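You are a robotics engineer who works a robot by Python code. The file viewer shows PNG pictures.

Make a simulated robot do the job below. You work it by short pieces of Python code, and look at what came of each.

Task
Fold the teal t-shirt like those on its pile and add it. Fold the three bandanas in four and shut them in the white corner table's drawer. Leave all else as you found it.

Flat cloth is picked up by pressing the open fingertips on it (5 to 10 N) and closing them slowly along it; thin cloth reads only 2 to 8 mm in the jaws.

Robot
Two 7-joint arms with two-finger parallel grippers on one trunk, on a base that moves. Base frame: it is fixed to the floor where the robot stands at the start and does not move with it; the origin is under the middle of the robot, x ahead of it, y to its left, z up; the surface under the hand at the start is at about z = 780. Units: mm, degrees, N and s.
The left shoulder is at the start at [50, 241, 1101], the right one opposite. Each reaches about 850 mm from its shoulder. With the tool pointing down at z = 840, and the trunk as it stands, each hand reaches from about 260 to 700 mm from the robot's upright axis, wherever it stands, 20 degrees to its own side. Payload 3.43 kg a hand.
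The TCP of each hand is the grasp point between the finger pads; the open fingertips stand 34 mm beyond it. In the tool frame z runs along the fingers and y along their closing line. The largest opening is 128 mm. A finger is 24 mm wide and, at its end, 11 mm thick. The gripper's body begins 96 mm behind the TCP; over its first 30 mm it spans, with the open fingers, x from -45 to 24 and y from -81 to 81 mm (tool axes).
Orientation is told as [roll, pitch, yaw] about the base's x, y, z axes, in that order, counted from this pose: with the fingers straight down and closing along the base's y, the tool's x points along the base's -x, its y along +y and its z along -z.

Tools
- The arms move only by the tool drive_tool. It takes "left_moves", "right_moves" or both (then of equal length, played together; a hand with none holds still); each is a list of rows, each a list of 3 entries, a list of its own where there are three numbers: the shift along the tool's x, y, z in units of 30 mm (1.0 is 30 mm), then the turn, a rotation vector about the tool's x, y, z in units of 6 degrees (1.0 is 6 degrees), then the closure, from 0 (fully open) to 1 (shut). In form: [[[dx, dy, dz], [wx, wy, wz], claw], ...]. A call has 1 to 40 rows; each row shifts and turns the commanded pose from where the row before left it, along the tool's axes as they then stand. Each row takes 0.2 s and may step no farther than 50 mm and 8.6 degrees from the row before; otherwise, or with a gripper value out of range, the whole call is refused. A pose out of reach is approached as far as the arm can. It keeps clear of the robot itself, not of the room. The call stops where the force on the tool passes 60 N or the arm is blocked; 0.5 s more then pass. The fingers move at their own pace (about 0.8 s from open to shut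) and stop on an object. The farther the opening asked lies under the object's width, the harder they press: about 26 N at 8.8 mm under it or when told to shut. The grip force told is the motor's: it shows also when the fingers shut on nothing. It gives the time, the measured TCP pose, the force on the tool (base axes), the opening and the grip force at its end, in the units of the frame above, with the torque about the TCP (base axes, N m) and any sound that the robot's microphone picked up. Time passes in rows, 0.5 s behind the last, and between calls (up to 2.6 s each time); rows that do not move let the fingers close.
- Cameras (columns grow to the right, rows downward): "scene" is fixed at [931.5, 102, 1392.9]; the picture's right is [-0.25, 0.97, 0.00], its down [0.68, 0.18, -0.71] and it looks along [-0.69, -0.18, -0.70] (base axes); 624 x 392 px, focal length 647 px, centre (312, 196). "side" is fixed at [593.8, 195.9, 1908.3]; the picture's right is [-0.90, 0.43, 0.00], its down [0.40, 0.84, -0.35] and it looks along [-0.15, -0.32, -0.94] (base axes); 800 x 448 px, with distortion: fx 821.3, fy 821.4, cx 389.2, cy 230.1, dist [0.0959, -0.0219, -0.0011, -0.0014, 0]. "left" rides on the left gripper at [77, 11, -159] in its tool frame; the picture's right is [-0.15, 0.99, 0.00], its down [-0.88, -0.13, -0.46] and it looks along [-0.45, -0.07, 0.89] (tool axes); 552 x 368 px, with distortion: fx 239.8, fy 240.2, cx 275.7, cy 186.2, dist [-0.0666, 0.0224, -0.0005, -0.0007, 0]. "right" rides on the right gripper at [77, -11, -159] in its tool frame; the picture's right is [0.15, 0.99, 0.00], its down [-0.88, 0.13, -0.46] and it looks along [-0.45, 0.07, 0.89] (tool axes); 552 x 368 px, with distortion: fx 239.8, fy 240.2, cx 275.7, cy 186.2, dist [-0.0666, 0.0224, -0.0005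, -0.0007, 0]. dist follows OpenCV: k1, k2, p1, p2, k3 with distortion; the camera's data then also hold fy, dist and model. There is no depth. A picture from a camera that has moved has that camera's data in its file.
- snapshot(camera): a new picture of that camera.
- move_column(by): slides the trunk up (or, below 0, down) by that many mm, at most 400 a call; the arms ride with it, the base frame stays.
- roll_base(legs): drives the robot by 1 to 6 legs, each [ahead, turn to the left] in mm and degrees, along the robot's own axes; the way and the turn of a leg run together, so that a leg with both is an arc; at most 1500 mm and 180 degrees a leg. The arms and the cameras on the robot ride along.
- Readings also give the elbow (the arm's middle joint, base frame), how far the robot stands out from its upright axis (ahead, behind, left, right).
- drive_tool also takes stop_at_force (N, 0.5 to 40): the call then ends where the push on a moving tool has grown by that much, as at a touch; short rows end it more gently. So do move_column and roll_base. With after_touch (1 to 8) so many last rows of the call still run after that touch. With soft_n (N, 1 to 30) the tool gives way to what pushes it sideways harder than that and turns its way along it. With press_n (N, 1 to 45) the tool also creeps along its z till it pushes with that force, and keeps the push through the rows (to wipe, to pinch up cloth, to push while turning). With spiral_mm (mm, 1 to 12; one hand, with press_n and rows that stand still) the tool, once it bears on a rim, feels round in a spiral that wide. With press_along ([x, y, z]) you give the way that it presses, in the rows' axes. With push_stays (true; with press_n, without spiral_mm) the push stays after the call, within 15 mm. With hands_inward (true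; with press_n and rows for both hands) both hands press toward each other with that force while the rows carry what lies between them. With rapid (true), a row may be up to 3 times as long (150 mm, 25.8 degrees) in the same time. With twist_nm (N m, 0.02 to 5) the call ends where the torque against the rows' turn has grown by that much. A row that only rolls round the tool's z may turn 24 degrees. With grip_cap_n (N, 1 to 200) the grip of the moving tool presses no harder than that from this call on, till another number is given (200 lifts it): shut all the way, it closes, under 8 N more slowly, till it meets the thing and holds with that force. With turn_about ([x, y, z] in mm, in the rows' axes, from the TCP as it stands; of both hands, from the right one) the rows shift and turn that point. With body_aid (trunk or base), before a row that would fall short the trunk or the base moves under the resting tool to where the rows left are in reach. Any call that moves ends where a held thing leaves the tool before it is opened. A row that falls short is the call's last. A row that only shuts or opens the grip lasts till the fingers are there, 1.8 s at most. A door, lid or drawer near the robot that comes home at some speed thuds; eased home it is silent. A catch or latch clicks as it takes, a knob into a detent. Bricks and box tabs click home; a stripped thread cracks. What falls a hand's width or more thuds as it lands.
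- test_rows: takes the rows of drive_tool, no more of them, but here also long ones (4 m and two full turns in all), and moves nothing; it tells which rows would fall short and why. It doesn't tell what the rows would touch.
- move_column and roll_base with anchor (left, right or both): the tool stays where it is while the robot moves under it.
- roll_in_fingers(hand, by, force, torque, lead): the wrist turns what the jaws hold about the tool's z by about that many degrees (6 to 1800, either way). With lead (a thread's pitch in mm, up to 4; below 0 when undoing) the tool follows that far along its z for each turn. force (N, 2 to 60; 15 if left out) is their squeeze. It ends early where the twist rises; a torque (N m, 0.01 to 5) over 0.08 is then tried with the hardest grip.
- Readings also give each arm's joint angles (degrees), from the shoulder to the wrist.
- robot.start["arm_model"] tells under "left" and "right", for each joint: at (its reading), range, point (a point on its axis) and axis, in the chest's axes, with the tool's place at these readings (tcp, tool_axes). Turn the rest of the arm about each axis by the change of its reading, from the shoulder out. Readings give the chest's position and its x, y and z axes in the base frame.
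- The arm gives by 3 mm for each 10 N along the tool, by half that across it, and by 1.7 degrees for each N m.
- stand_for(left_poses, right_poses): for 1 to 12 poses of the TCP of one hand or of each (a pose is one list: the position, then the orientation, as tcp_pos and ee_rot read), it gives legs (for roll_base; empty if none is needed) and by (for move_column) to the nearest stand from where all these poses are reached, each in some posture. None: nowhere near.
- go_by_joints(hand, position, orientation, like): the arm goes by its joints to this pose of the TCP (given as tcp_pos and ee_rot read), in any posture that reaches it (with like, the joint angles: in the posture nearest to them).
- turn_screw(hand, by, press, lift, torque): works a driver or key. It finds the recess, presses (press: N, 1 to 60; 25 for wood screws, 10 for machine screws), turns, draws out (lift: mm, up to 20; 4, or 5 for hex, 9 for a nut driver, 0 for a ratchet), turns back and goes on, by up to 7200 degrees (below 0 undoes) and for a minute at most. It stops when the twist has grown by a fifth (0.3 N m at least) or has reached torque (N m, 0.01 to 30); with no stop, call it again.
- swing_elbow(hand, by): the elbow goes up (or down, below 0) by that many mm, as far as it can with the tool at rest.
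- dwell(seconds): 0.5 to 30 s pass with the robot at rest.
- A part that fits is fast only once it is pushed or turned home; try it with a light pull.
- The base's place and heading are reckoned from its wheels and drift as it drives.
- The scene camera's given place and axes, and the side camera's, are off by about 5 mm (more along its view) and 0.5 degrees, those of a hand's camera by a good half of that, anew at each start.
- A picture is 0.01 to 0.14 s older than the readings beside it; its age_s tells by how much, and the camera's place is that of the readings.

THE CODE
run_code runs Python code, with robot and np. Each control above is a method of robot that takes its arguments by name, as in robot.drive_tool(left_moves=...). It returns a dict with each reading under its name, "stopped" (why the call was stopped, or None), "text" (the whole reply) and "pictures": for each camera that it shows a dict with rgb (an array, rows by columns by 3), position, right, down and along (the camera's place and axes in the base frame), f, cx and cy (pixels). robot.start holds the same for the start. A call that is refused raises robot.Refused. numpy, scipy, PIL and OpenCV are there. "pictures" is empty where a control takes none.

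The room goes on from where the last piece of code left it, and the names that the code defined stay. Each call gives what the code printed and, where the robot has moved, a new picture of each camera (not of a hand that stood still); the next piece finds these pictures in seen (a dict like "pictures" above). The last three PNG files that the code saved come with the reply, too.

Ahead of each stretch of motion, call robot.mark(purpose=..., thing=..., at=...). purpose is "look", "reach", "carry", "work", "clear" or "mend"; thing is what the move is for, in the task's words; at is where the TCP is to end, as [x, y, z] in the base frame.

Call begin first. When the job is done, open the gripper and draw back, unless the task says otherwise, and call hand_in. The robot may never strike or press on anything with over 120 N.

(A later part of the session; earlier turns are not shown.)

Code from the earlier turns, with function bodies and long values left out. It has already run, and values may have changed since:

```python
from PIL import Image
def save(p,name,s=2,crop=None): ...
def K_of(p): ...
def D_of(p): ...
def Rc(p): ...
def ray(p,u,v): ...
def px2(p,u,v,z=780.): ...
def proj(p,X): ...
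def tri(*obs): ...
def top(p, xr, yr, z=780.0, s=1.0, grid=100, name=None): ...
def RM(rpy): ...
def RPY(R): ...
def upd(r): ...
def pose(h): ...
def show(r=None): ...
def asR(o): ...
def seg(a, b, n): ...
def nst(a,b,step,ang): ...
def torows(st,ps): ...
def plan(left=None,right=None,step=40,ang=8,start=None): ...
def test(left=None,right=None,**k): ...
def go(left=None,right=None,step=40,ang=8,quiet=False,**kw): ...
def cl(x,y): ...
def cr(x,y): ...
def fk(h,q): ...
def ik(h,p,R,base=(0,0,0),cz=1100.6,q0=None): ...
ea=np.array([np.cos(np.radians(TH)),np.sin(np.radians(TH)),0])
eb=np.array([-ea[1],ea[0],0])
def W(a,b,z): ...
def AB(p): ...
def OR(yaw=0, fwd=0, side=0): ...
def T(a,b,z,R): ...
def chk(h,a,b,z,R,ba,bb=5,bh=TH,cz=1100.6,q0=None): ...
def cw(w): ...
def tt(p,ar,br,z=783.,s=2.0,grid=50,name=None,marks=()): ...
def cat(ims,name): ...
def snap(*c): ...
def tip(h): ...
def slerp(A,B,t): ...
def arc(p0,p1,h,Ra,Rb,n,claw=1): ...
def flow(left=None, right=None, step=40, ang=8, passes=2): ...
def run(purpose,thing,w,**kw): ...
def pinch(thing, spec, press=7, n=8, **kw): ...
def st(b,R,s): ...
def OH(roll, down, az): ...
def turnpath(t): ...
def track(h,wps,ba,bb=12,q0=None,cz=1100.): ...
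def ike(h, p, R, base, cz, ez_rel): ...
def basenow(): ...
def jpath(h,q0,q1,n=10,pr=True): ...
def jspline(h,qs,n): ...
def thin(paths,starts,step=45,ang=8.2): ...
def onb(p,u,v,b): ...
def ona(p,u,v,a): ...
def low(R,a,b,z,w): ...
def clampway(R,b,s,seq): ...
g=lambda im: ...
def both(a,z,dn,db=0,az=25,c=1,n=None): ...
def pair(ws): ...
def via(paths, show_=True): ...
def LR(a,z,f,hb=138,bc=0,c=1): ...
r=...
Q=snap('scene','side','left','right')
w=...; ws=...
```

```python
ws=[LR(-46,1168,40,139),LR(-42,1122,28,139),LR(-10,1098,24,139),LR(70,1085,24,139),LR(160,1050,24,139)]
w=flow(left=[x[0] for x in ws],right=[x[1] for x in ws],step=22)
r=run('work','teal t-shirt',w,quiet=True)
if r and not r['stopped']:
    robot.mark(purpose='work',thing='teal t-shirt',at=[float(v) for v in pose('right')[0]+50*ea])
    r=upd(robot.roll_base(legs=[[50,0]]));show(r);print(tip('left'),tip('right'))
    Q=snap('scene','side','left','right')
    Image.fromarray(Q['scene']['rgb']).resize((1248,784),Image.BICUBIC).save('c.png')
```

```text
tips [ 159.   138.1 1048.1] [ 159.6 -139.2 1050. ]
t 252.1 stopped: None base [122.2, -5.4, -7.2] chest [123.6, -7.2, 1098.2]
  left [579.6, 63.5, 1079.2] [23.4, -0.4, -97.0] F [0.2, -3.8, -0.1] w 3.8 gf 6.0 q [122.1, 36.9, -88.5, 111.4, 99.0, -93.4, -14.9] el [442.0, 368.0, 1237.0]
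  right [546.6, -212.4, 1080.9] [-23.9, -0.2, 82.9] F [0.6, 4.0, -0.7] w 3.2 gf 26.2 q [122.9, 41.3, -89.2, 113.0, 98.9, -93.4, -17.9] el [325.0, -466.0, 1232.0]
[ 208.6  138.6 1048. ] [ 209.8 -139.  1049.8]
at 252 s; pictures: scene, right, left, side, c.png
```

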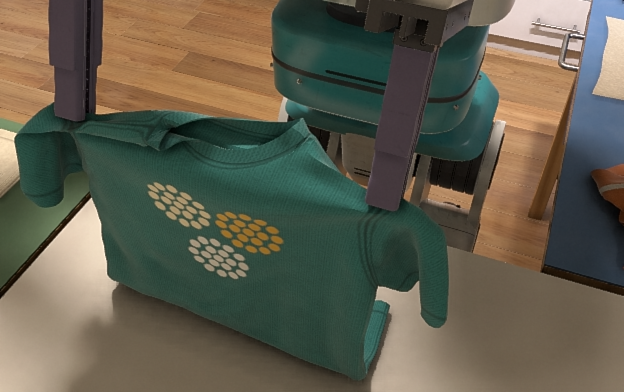

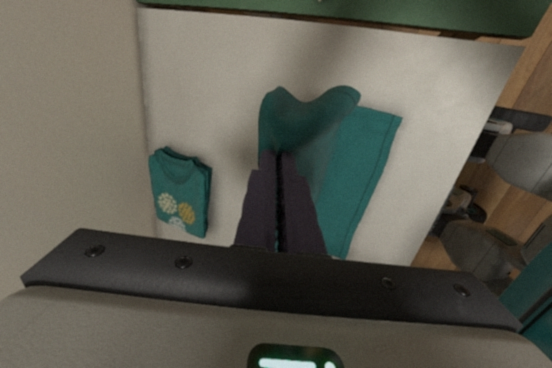

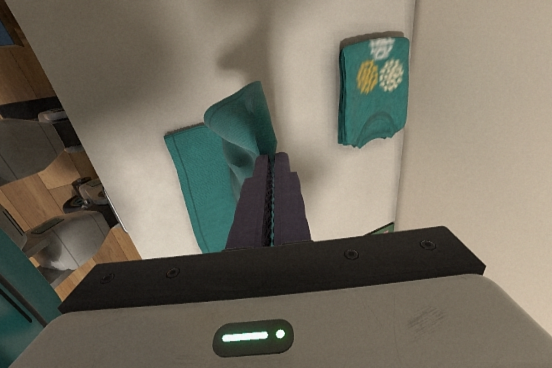

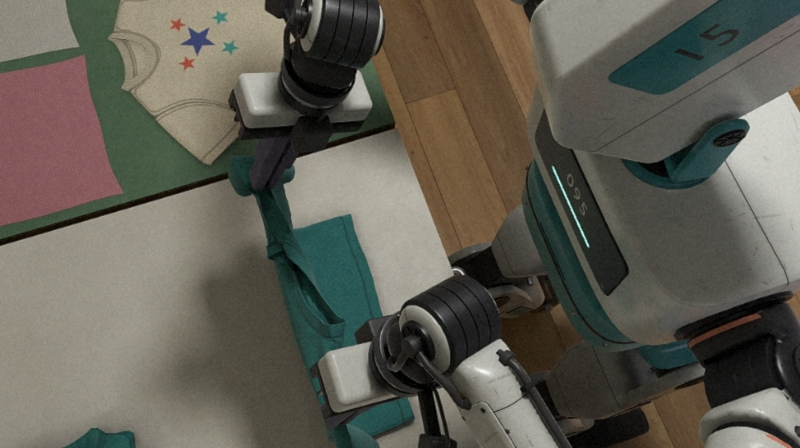

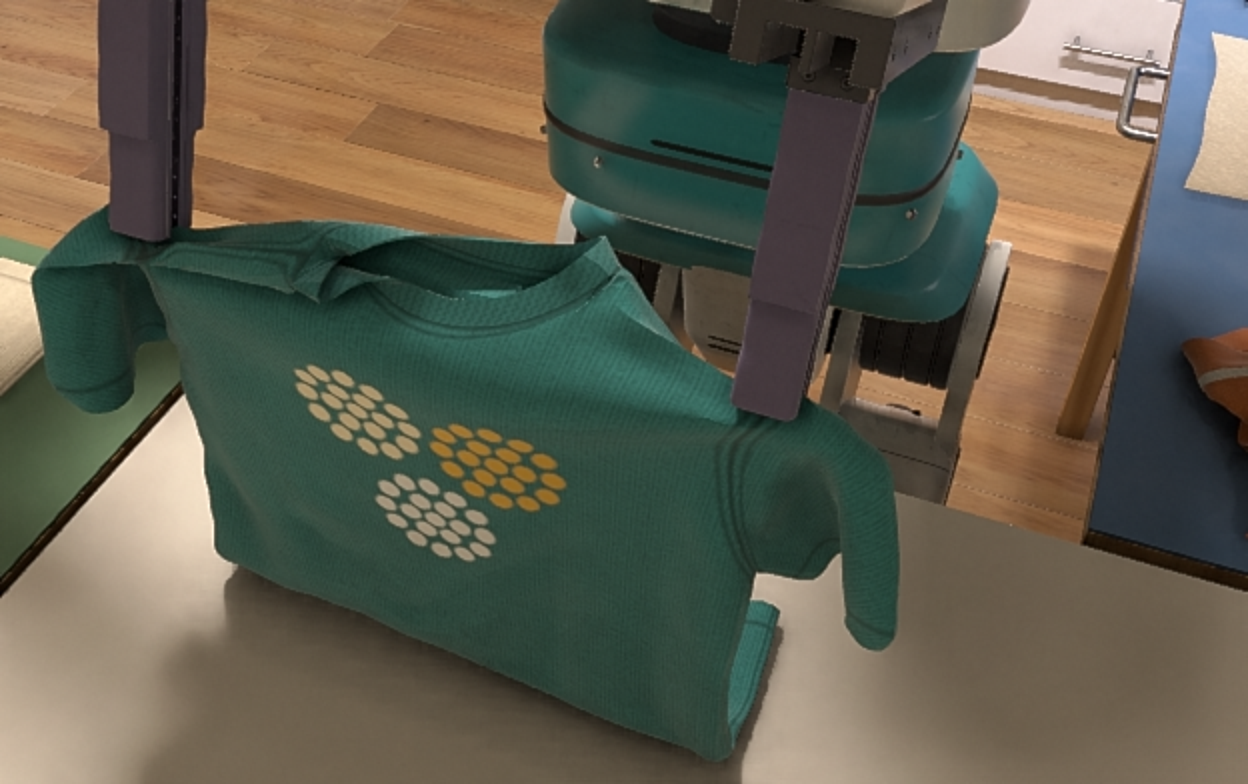

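```python
robot.mark(purpose='mend',thing='teal t-shirt',at=[float(v) for v in T(-44,-136,1190,OR(90,42))])
r=upd(robot.roll_base(legs=[[-50,0]]));print(r['stopped'],tip('left'),tip('right'))
ws=[LR(100,1150,32,136),LR(30,1195,42,136),LR(-44,1195,44,136)]
w=flow(left=[x[0] for x in ws],right=[x[1] for x in ws],step=20)
for h in w: w[h].append((None,None,None,3))
r=run('mend','teal t-shirt',w)
Q=snap('scene','side')
for u,v in ((445,215),): print(AB(px2(Q['side'],u,v,830)))
```

```text
None [ 157.4  137.  1048.2] [ 158.5 -138.1 1050.1]
t 257.0 stopped: None base [71.8, -4.9, -7.2] chest [72.7, -1.1, 1098.2]
  left [318.3, 92.1, 1219.3] [44.1, 0.0, -96.8] F [-0.4, -4.6, -0.6] w 3.8 gf 6.6 q [156.8, 36.0, -69.2, 125.6, 126.0, -105.1, 8.1] el [269.0, 386.0, 1341.0]
  right [285.5, -177.3, 1219.6] [-43.8, 0.0, 83.2] F [0.0, 2.8, 0.1] w 3.2 gf 25.5 q [154.7, 41.3, -66.7, 127.4, 126.6, -107.4, 5.1] el [166.0, -448.0, 1323.0]
  > left joints allow a turn about the tool's z of: [140.0, -140.0]
  > right joints allow a turn about the tool's z of: [170.0, -180.0]
tips [ -44.   135.4 1194.9] [ -43.9 -135.9 1195.1]
[ -17.9 -112.8  830. ]
at 257 s; pictures: scene, right, left, side
```

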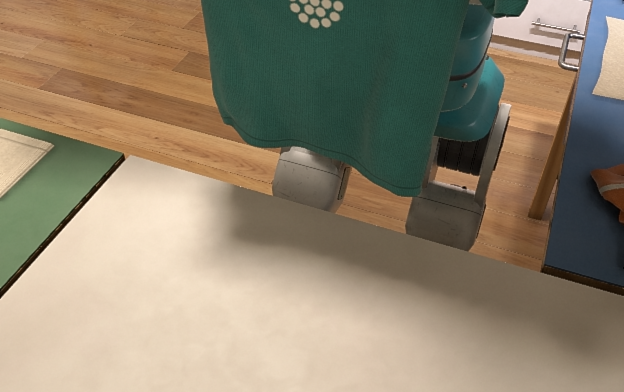

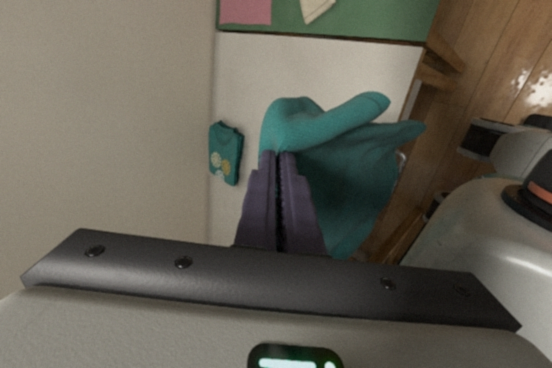

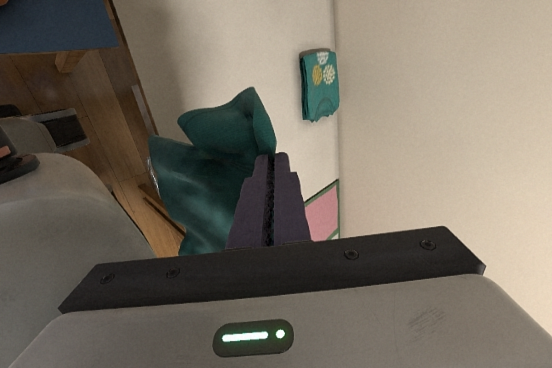

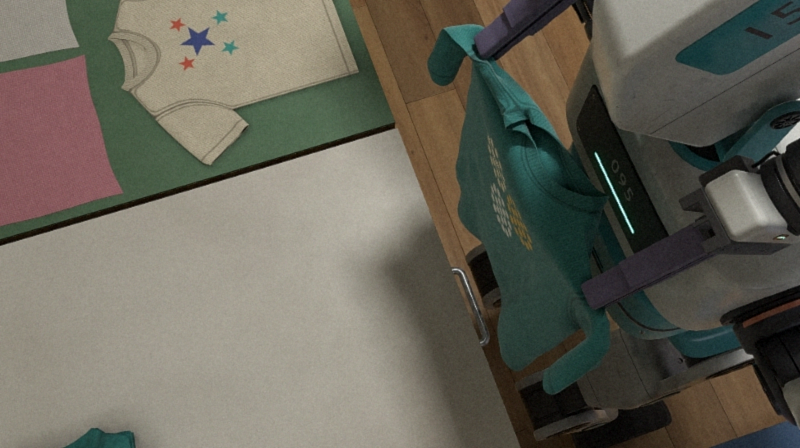

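```python
ws=[LR(-45,1165,39,136),LR(-42,1122,28,136),LR(-10,1100,24,136),LR(52,1085,24,136),LR(205,932,20,136),LR(290,850,14,136)]
w=flow(left=[x[0] for x in ws],right=[x[1] for x in ws],step=22)
r=run('work','teal t-shirt',w)
Q=snap('scene','side','left','right')
Image.fromarray(Q['scene']['rgb']).resize((1248,784),Image.BICUBIC).save('c.png')
cat([tt(Q['side'],(-80,420),(-300,300),783,1.4),tt(Q['scene'],(-80,420),(-300,300),783,1.4)],'a.png')
```

```text
t 264.7 stopped: None base [71.8, -4.9, -7.2] chest [72.6, -1.1, 1098.5]
  left [664.0, 48.7, 883.4] [13.8, -0.1, -97.0] F [0.5, -3.3, 0.0] w 3.8 gf 6.4 q [99.9, 25.0, -102.5, 81.3, 88.7, -75.4, -33.1] el [449.0, 310.0, 1144.0]
  right [631.8, -220.2, 884.4] [-14.1, 0.1, 83.0] F [-1.2, 1.6, 0.9] w 3.2 gf 26.4 q [98.9, 29.0, -100.7, 82.9, 87.0, -76.4, -35.4] el [352.0, -413.0, 1138.0]
  > left joints allow a turn about the tool's z of: [130.0, -200.0]
  > right joints allow a turn about the tool's z of: [210.0, -130.0]
tips [288.8 134.4 850.4] [ 289.8 -136.5  851.4]
at 265 s; pictures: scene, right, left, side, c.png, a.png
```

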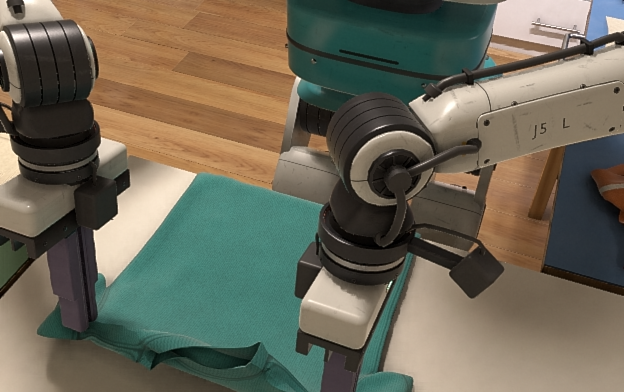

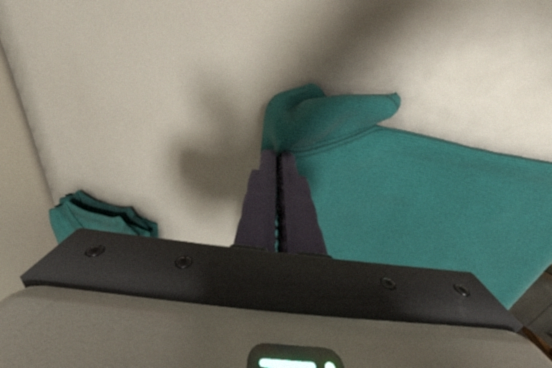

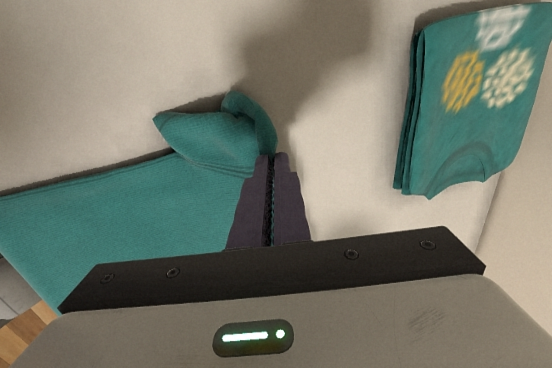

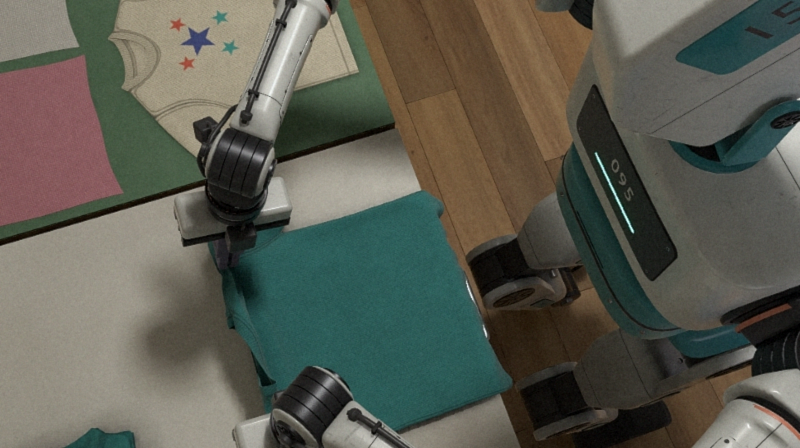

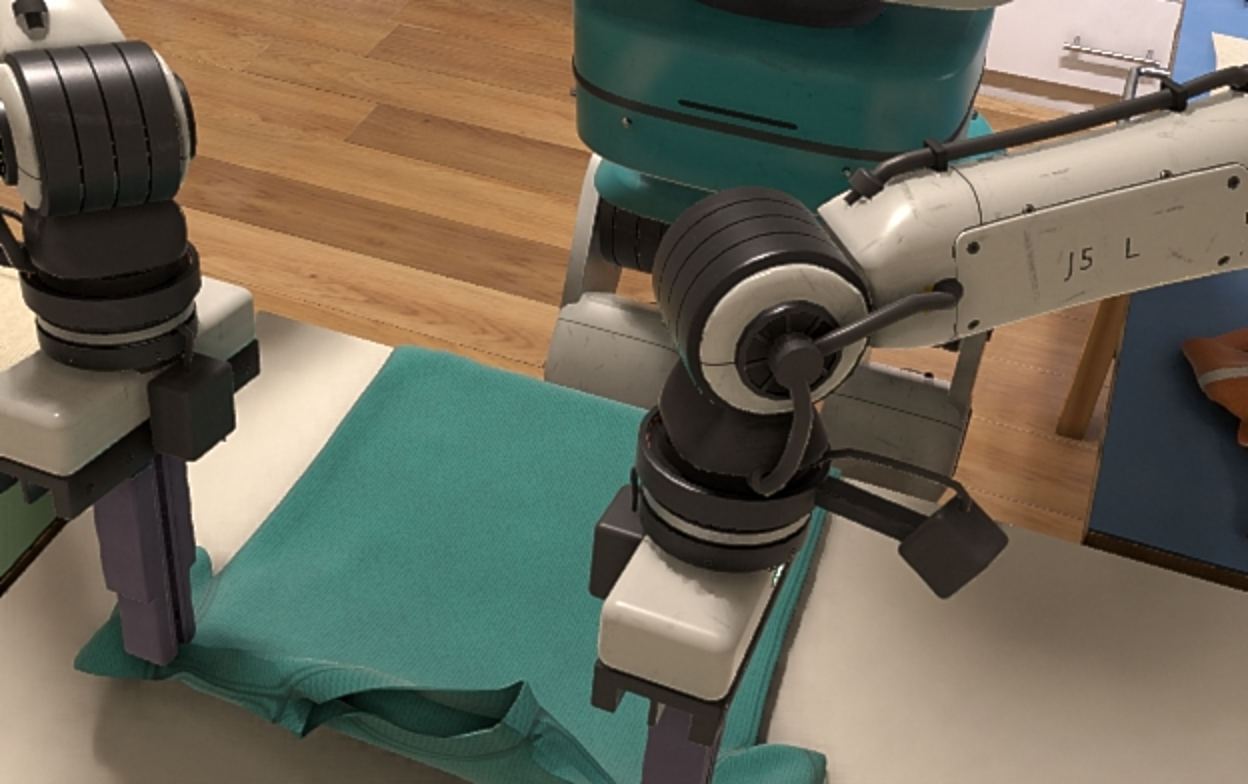

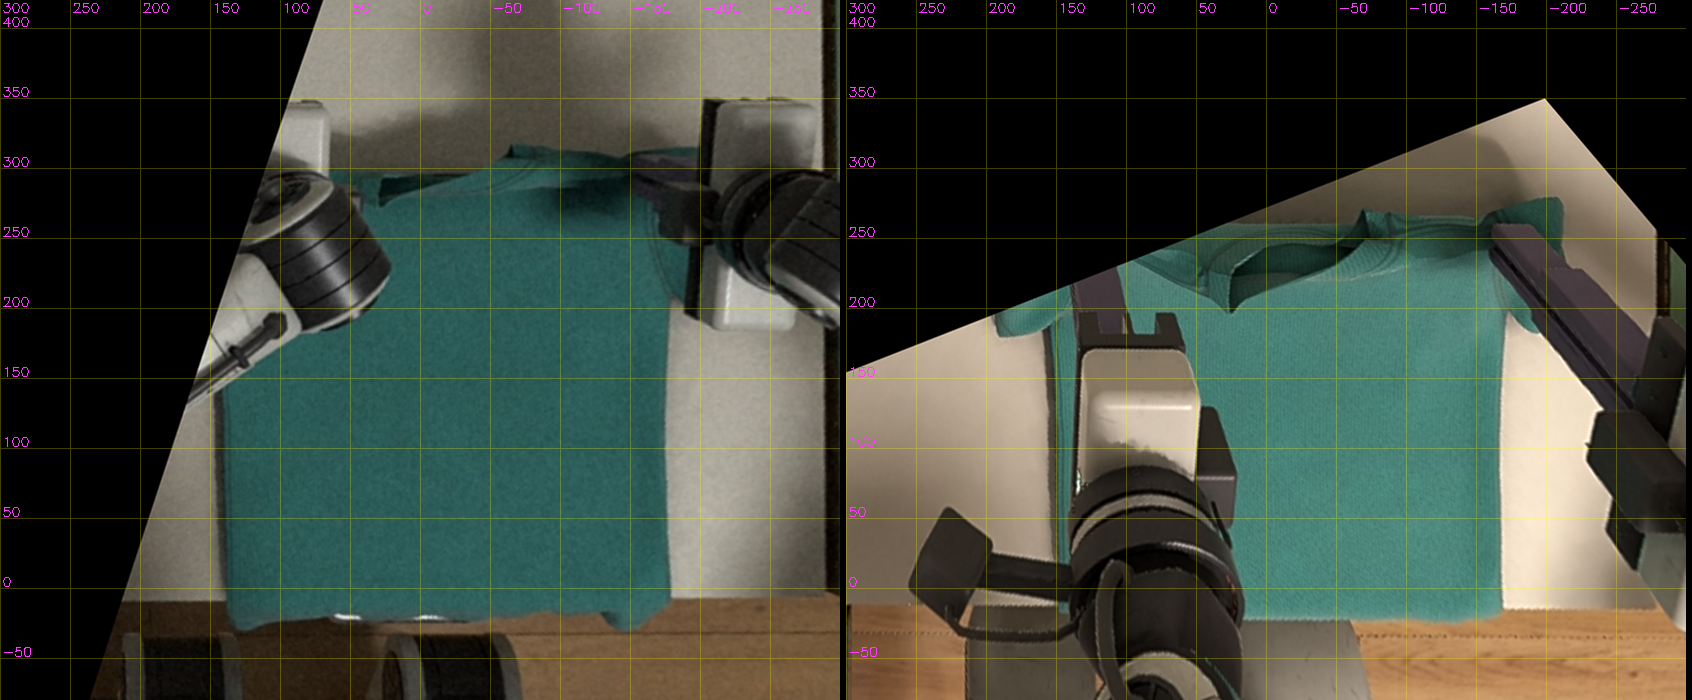

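```python
ws=[LR(352,800,4,137)]
w=flow(left=[x[0] for x in ws],right=[x[1] for x in ws],step=18)
r=run('work','teal t-shirt',w,quiet=True)
if r and not r['stopped']:
    robot.mark(purpose='work',thing='teal t-shirt',at=[float(v) for v in pose('right')[0]+50*ea])
    r=upd(robot.roll_base(legs=[[50,0]]));show(r);print(tip('left'),tip('right'))
Q=snap('scene','side','left','right')
cat([tt(Q['side'],(-40,520),(-300,300),783,1.4),tt(Q['scene'],(-40,520),(-300,300),783,1.4)],'a.png')
cat([tt(Q['left'],(200,500),(40,340),790,2.4,grid=20),tt(Q['right'],(200,500),(-340,-40),790,2.4,grid=20)],'b.png')
```

```text
tips [351.4 136.3 799.4] [ 352.5 -136.3  799.5]
t 268.3 stopped: None base [122.2, -5.5, -7.1] chest [122.2, -7.2, 1098.4]
  left [782.1, 36.7, 833.0] [4.1, -0.1, -97.2] F [-0.9, -3.0, 1.0] w 3.8 gf 6.7 q [89.8, 5.4, -99.4, 34.3, 95.8, -80.9, -61.3] el [510.0, 197.0, 1094.0]
  right [749.6, -235.1, 833.1] [-4.1, -0.3, 82.8] F [-0.2, 3.0, 0.6] w 3.2 gf 25.5 q [89.5, 9.0, -97.8, 36.6, 94.4, -81.2, -62.2] el [445.0, -319.0, 1093.0]
[401.8 136.8 799.1] [ 402.7 -136.7  799.2]
at 268 s; pictures: scene, right, left, side, a.png, b.png
```

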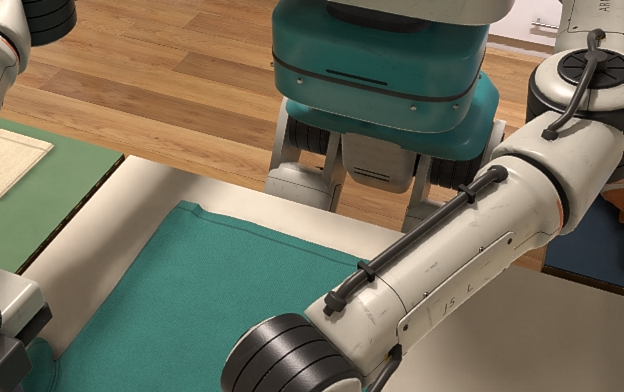

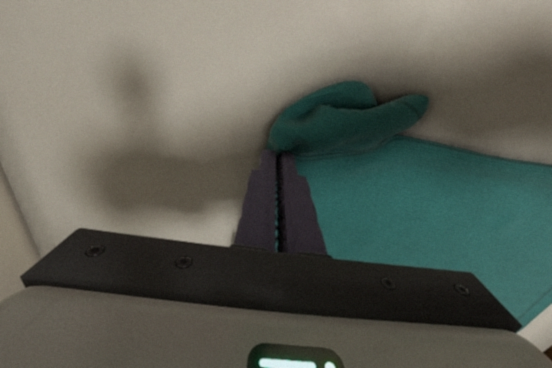

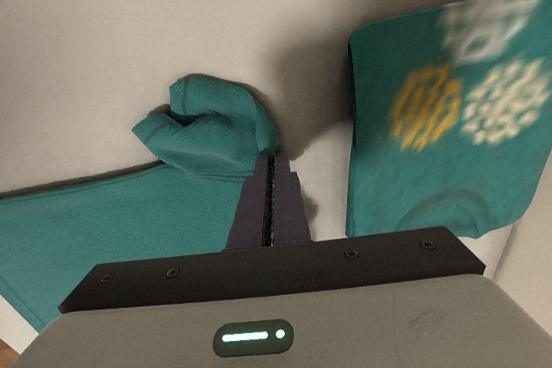

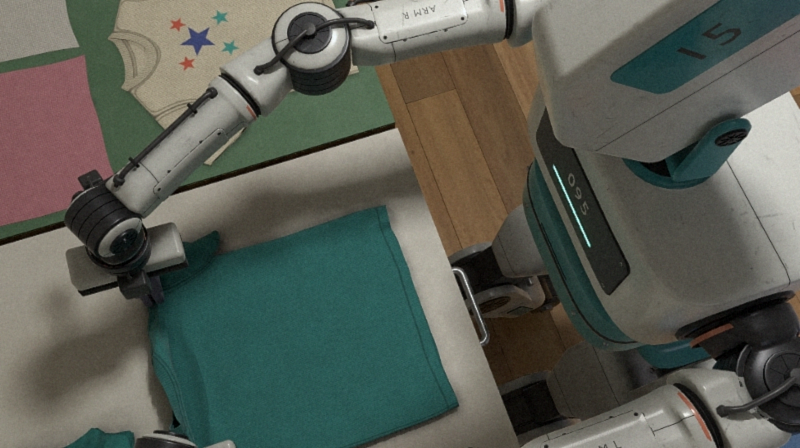

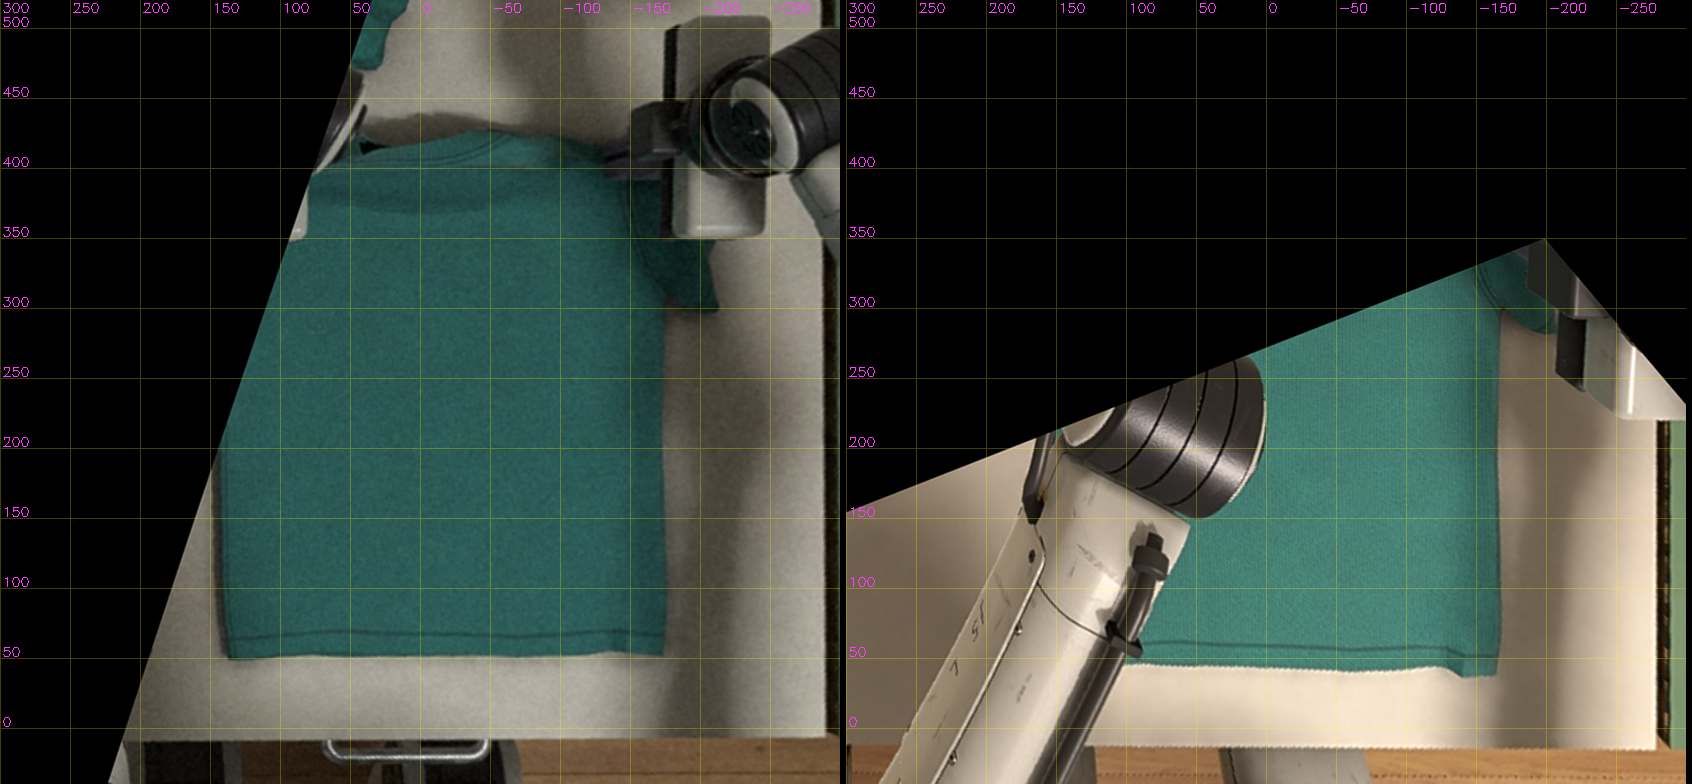

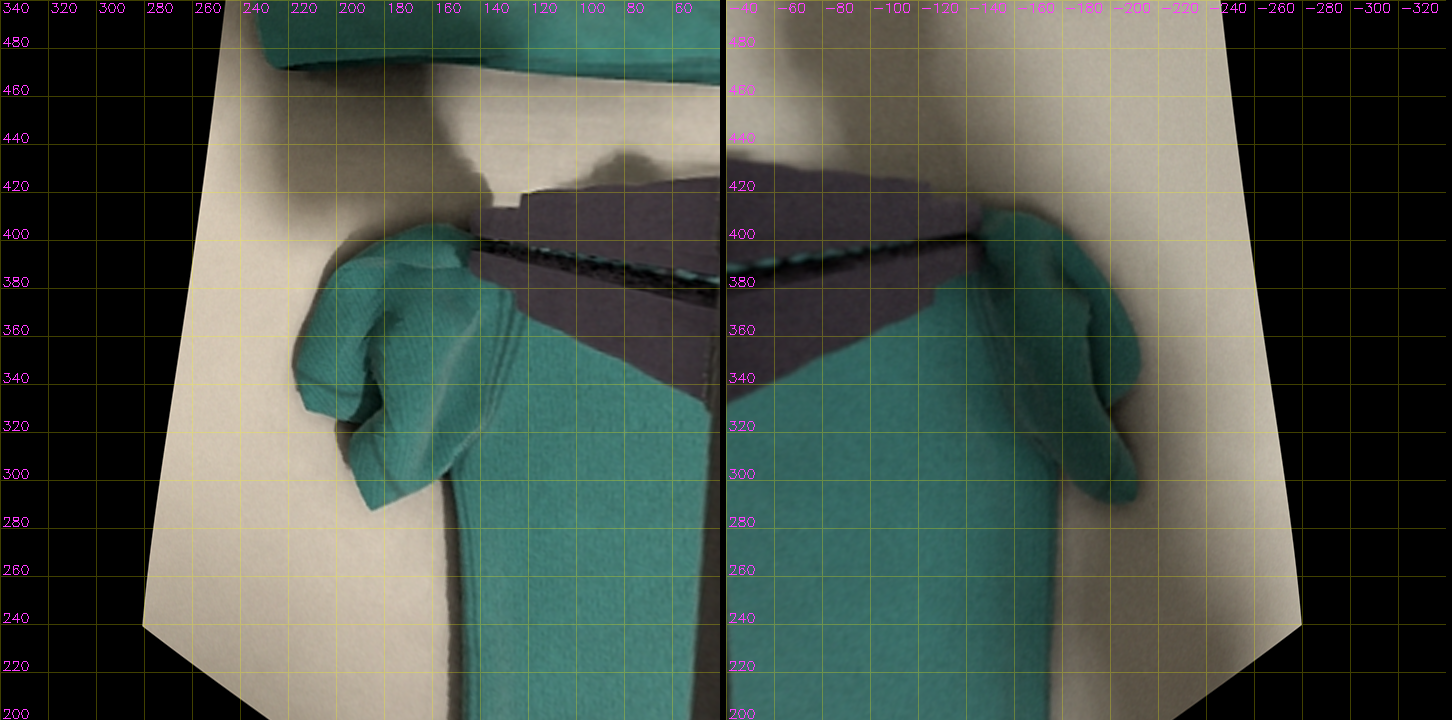

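```python
c30=cw(30)
l0,r0=LR(408,795,2,137,c=c30);l1,r1=LR(410,845,2,139,c=c30)
w1={'left':[l0+(4,)],'right':[r0+(4,)]}
r=run('clear','teal t-shirt',w1,quiet=True)
w=flow(left=[l1,(T(330,160,890,OR(-65)),OR(-65),c30),(T(130,125,870,OR(-15)),OR(-15),c30)],
       right=[r1,(T(330,-170,890,OR(65)),OR(65),c30),(T(130,-150,870,OR(15)),OR(15),c30)])
r=run('reach','teal t-shirt',w)
Q=snap('scene','side','left','right')
cat([tt(Q['side'],(-40,520),(-300,300),783,1.4),tt(Q['scene'],(-40,520),(-300,300),783,1.4)],'a.png')
```

```text
tips [407.8 136.4 795.3] [ 408.1 -136.8  795.4]
t 272.8 stopped: None base [122.4, -5.5, -7.1] chest [122.3, -7.2, 1098.9]
  left [513.3, 57.2, 903.5] [0.1, -0.2, -21.7] F [-1.3, -1.8, -0.1] w 29.8 gf 0.1 q [105.5, 34.9, -99.4, 116.3, 100.9, -84.1, 65.1] el [476.0, 354.0, 1167.0]
  right [479.2, -217.3, 903.7] [0.0, -0.4, 8.2] F [-0.9, -1.3, -1.8] w 30.1 gf 0.0 q [103.9, 45.3, -97.8, 120.1, 99.2, -86.7, 58.6] el [341.0, -485.0, 1152.0]
  > left joints allow a turn about the tool's z of: [230.0, -110.0]
  > right joints allow a turn about the tool's z of: [110.0, -230.0]
tips [130.2 124.5 869.5] [ 129.9 -152.1  869.7]
at 273 s; pictures: scene, right, left, side, a.png
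```

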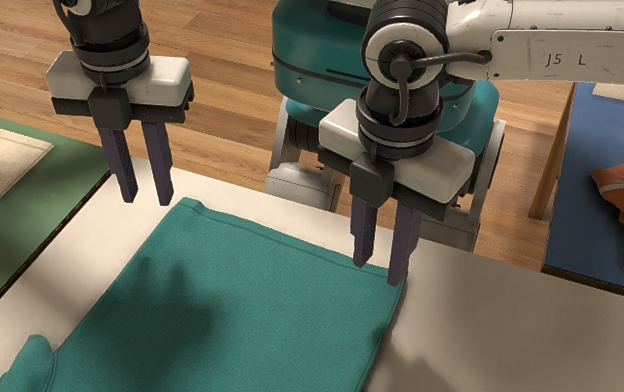

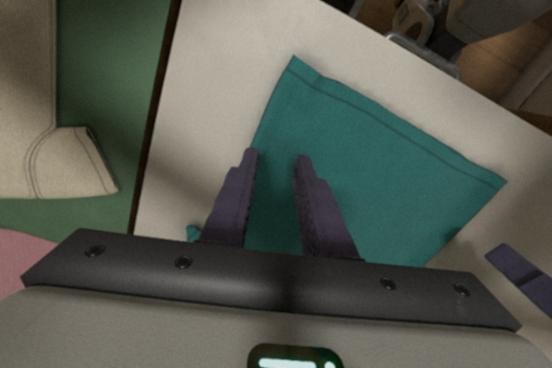

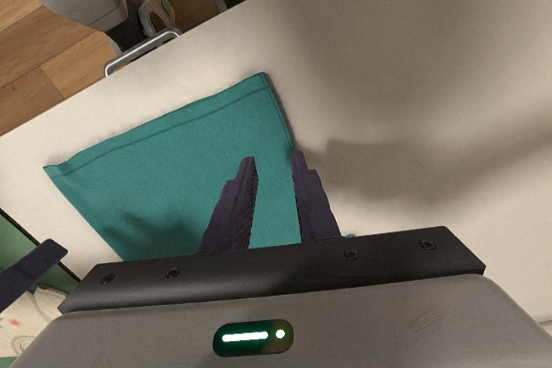

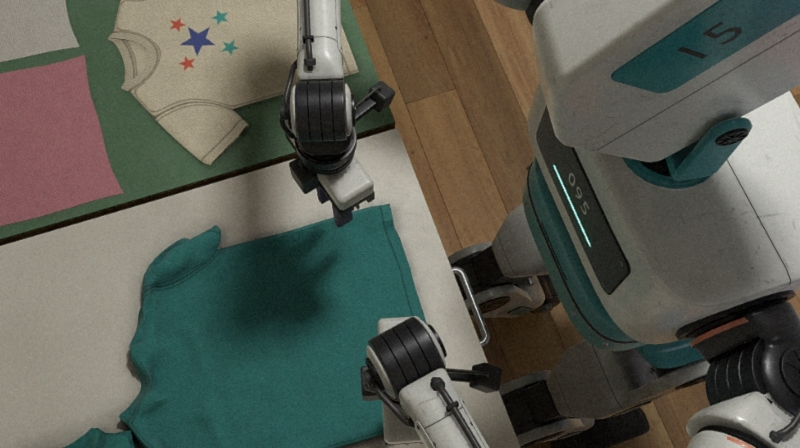

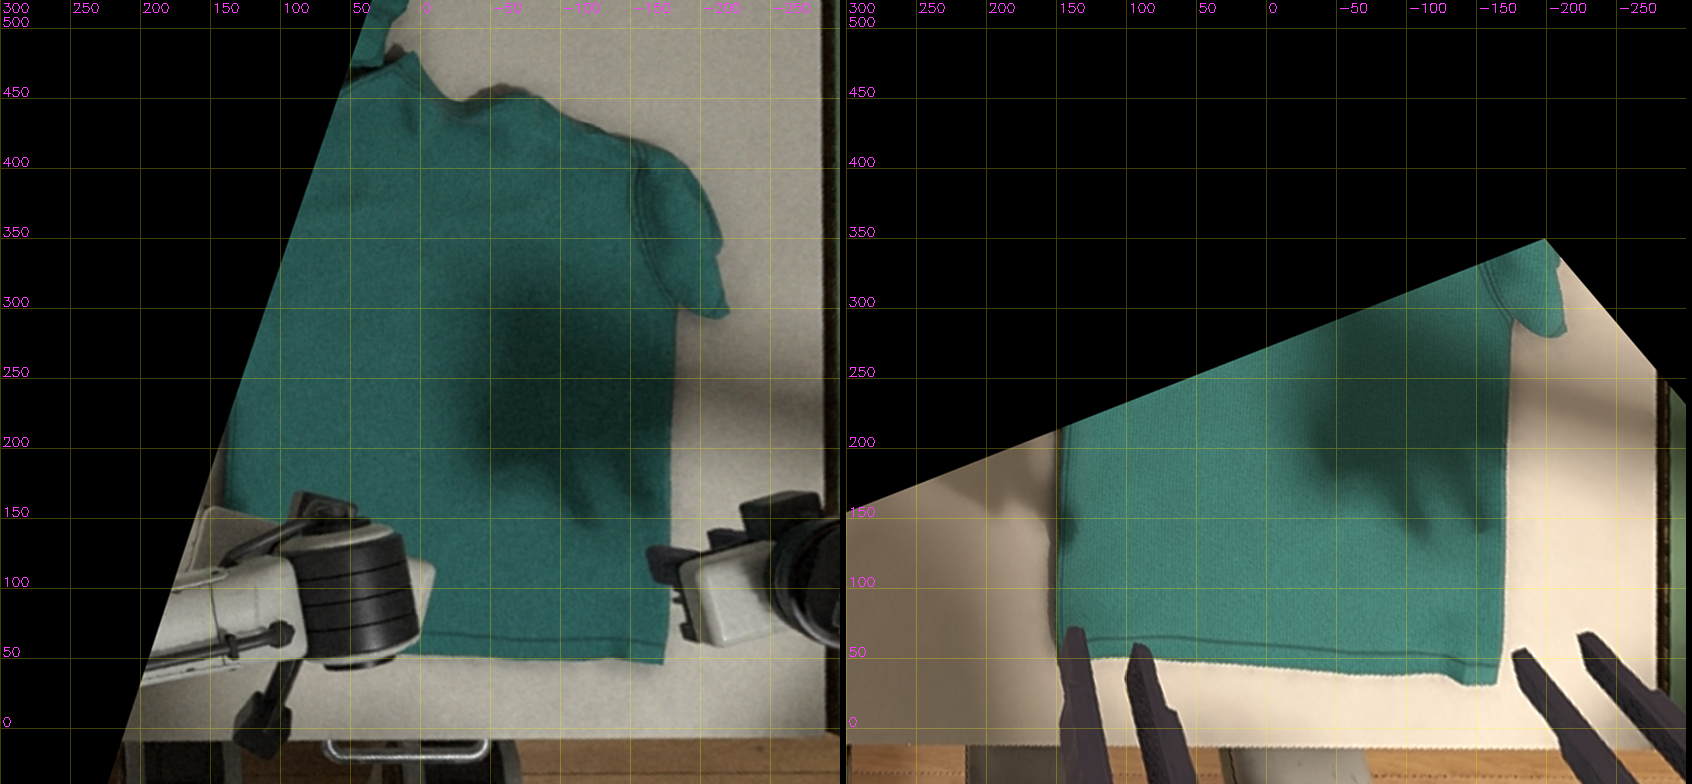

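```python
R00=OR(0)
w=flow(left=[(T(76,104,815,R00),R00,c30),(T(74,104,792,R00),R00,c30)],right=[(T(74,-143,815,R00),R00,c30),(T(72,-143,792,R00),R00,c30)],step=30)
r=run('reach','teal t-shirt',w,quiet=True)
if r and not r['stopped']:
    pl=pose('left')[0];pr=pose('right')[0]
    robot.mark(purpose='work',thing='teal t-shirt',at=[float(v) for v in T(28,-140,783,R00)])
    r=go(left=[(None,None,None,5),(pl-48*ea+10*eb,None,None,6)],right=[(None,None,None,5),(pr-44*ea+4*eb,None,None,6)],press_n=6)
    print(tip('left'),tip('right'))
Q=snap('scene','side','left','right')
cat([tt(Q['side'],(-40,520),(-300,300),783,1.4),tt(Q['scene'],(-40,520),(-300,300),783,1.4)],'a.png')
```

```text
tips [ 73.5 103.7 792.4] [  72.7 -142.7  792.6]
t 277.3 stopped: None base [122.4, -5.5, -7.1] chest [122.0, -7.2, 1098.9]
  left [409.6, 58.8, 816.6] [0.2, -0.2, -7.1] F [2.0, -0.1, 3.8] w 29.8 gf 0.0 q [98.2, 31.4, -108.5, 134.9, 84.8, -75.3, 103.1] el [490.0, 337.0, 1132.0]
  right [381.2, -191.0, 816.4] [0.2, 0.1, -7.0] F [3.5, -0.8, 6.0] w 30.1 gf 0.1 q [94.7, 44.8, -106.4, 139.0, 82.3, -78.8, 94.5] el [349.0, -484.0, 1112.0]
  > left joints allow a turn about the tool's z of: [270.0, -70.0]
  > right joints allow a turn about the tool's z of: [80.0, -260.0]
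[ 27.1 113.6 782.6] [  29.2 -137.8  782.4]
at 277 s; pictures: scene, right, left, side, a.png
```

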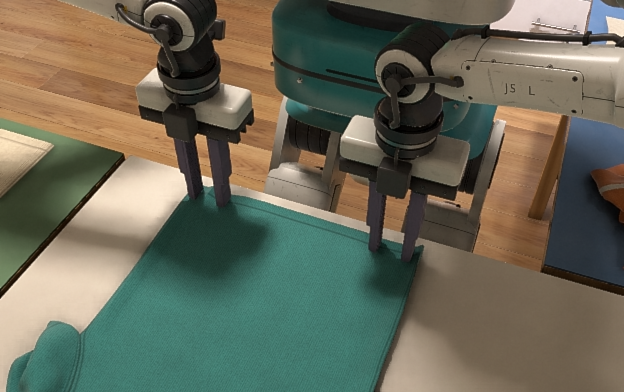

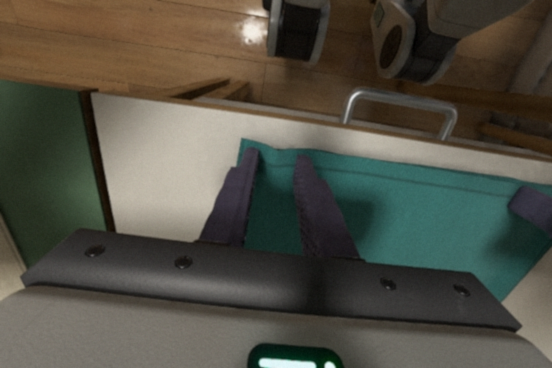

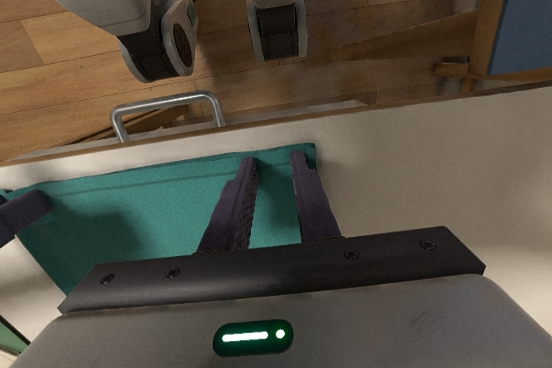

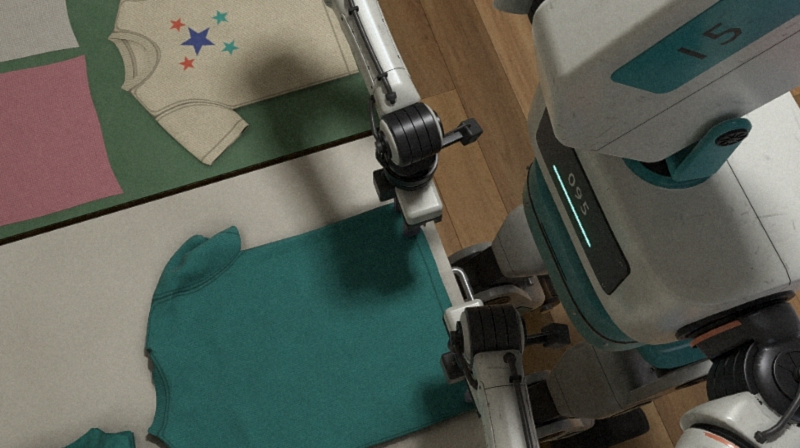

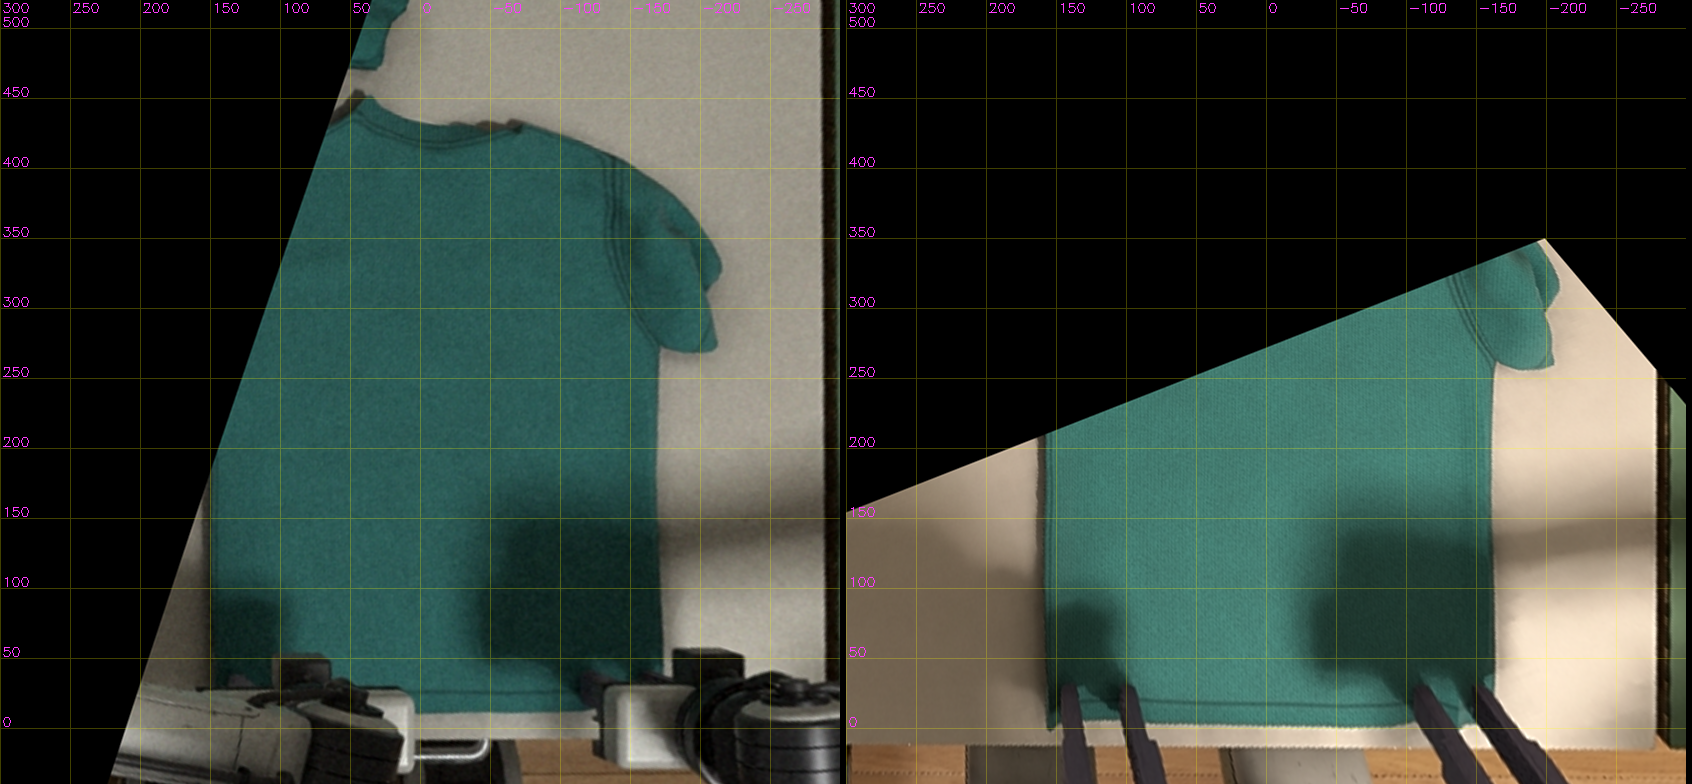

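```python
Rf=OR(0,13)
w=flow(left=[(T(32,116,815,R00),R00,c30),(T(200,170,870,OR(0,7)),OR(0,7),c30),(T(352,200,850,Rf),Rf,c30)],
       right=[(T(34,-140,815,R00),R00,c30),(T(200,-185,870,OR(0,7)),OR(0,7),c30),(T(352,-215,850,Rf),Rf,c30)])
r=run('reach','teal t-shirt',w)
Q=snap('scene','side','left','right')
cat([tt(Q['left'],(180,440),(60,320),786,2.8,grid=20),tt(Q['right'],(180,440),(-320,-60),786,2.8,grid=20)],'b.png')
cat([tt(Q['side'],(-40,520),(-300,300),783,1.4),tt(Q['scene'],(-40,520),(-300,300),783,1.4)],'a.png')
```

```text
t 280.4 stopped: None base [122.4, -5.5, -7.1] chest [122.1, -7.2, 1097.7]
  left [733.9, 107.2, 878.6] [0.0, -12.7, -6.8] F [1.2, -0.4, 0.9] w 29.8 gf 0.0 q [99.9, 32.1, -103.6, 79.6, 90.3, -74.7, 48.1] el [487.0, 340.1, 1140.0]
  right [683.5, -305.8, 880.0] [0.0, -12.7, -6.8] F [-1.4, -0.6, -0.2] w 30.1 gf 0.0 q [98.0, 37.3, -100.3, 80.3, 88.4, -76.3, 43.3] el [375.0, -455.0, 1130.0]
  > left joints allow a turn about the tool's z of: [220.0, -120.0]
  > right joints allow a turn about the tool's z of: [130.0, -210.0]
tips [350.4 201.  845.4] [ 350.7 -215.   846.8]
at 280 s; pictures: scene, right, left, side, b.png, a.png
```

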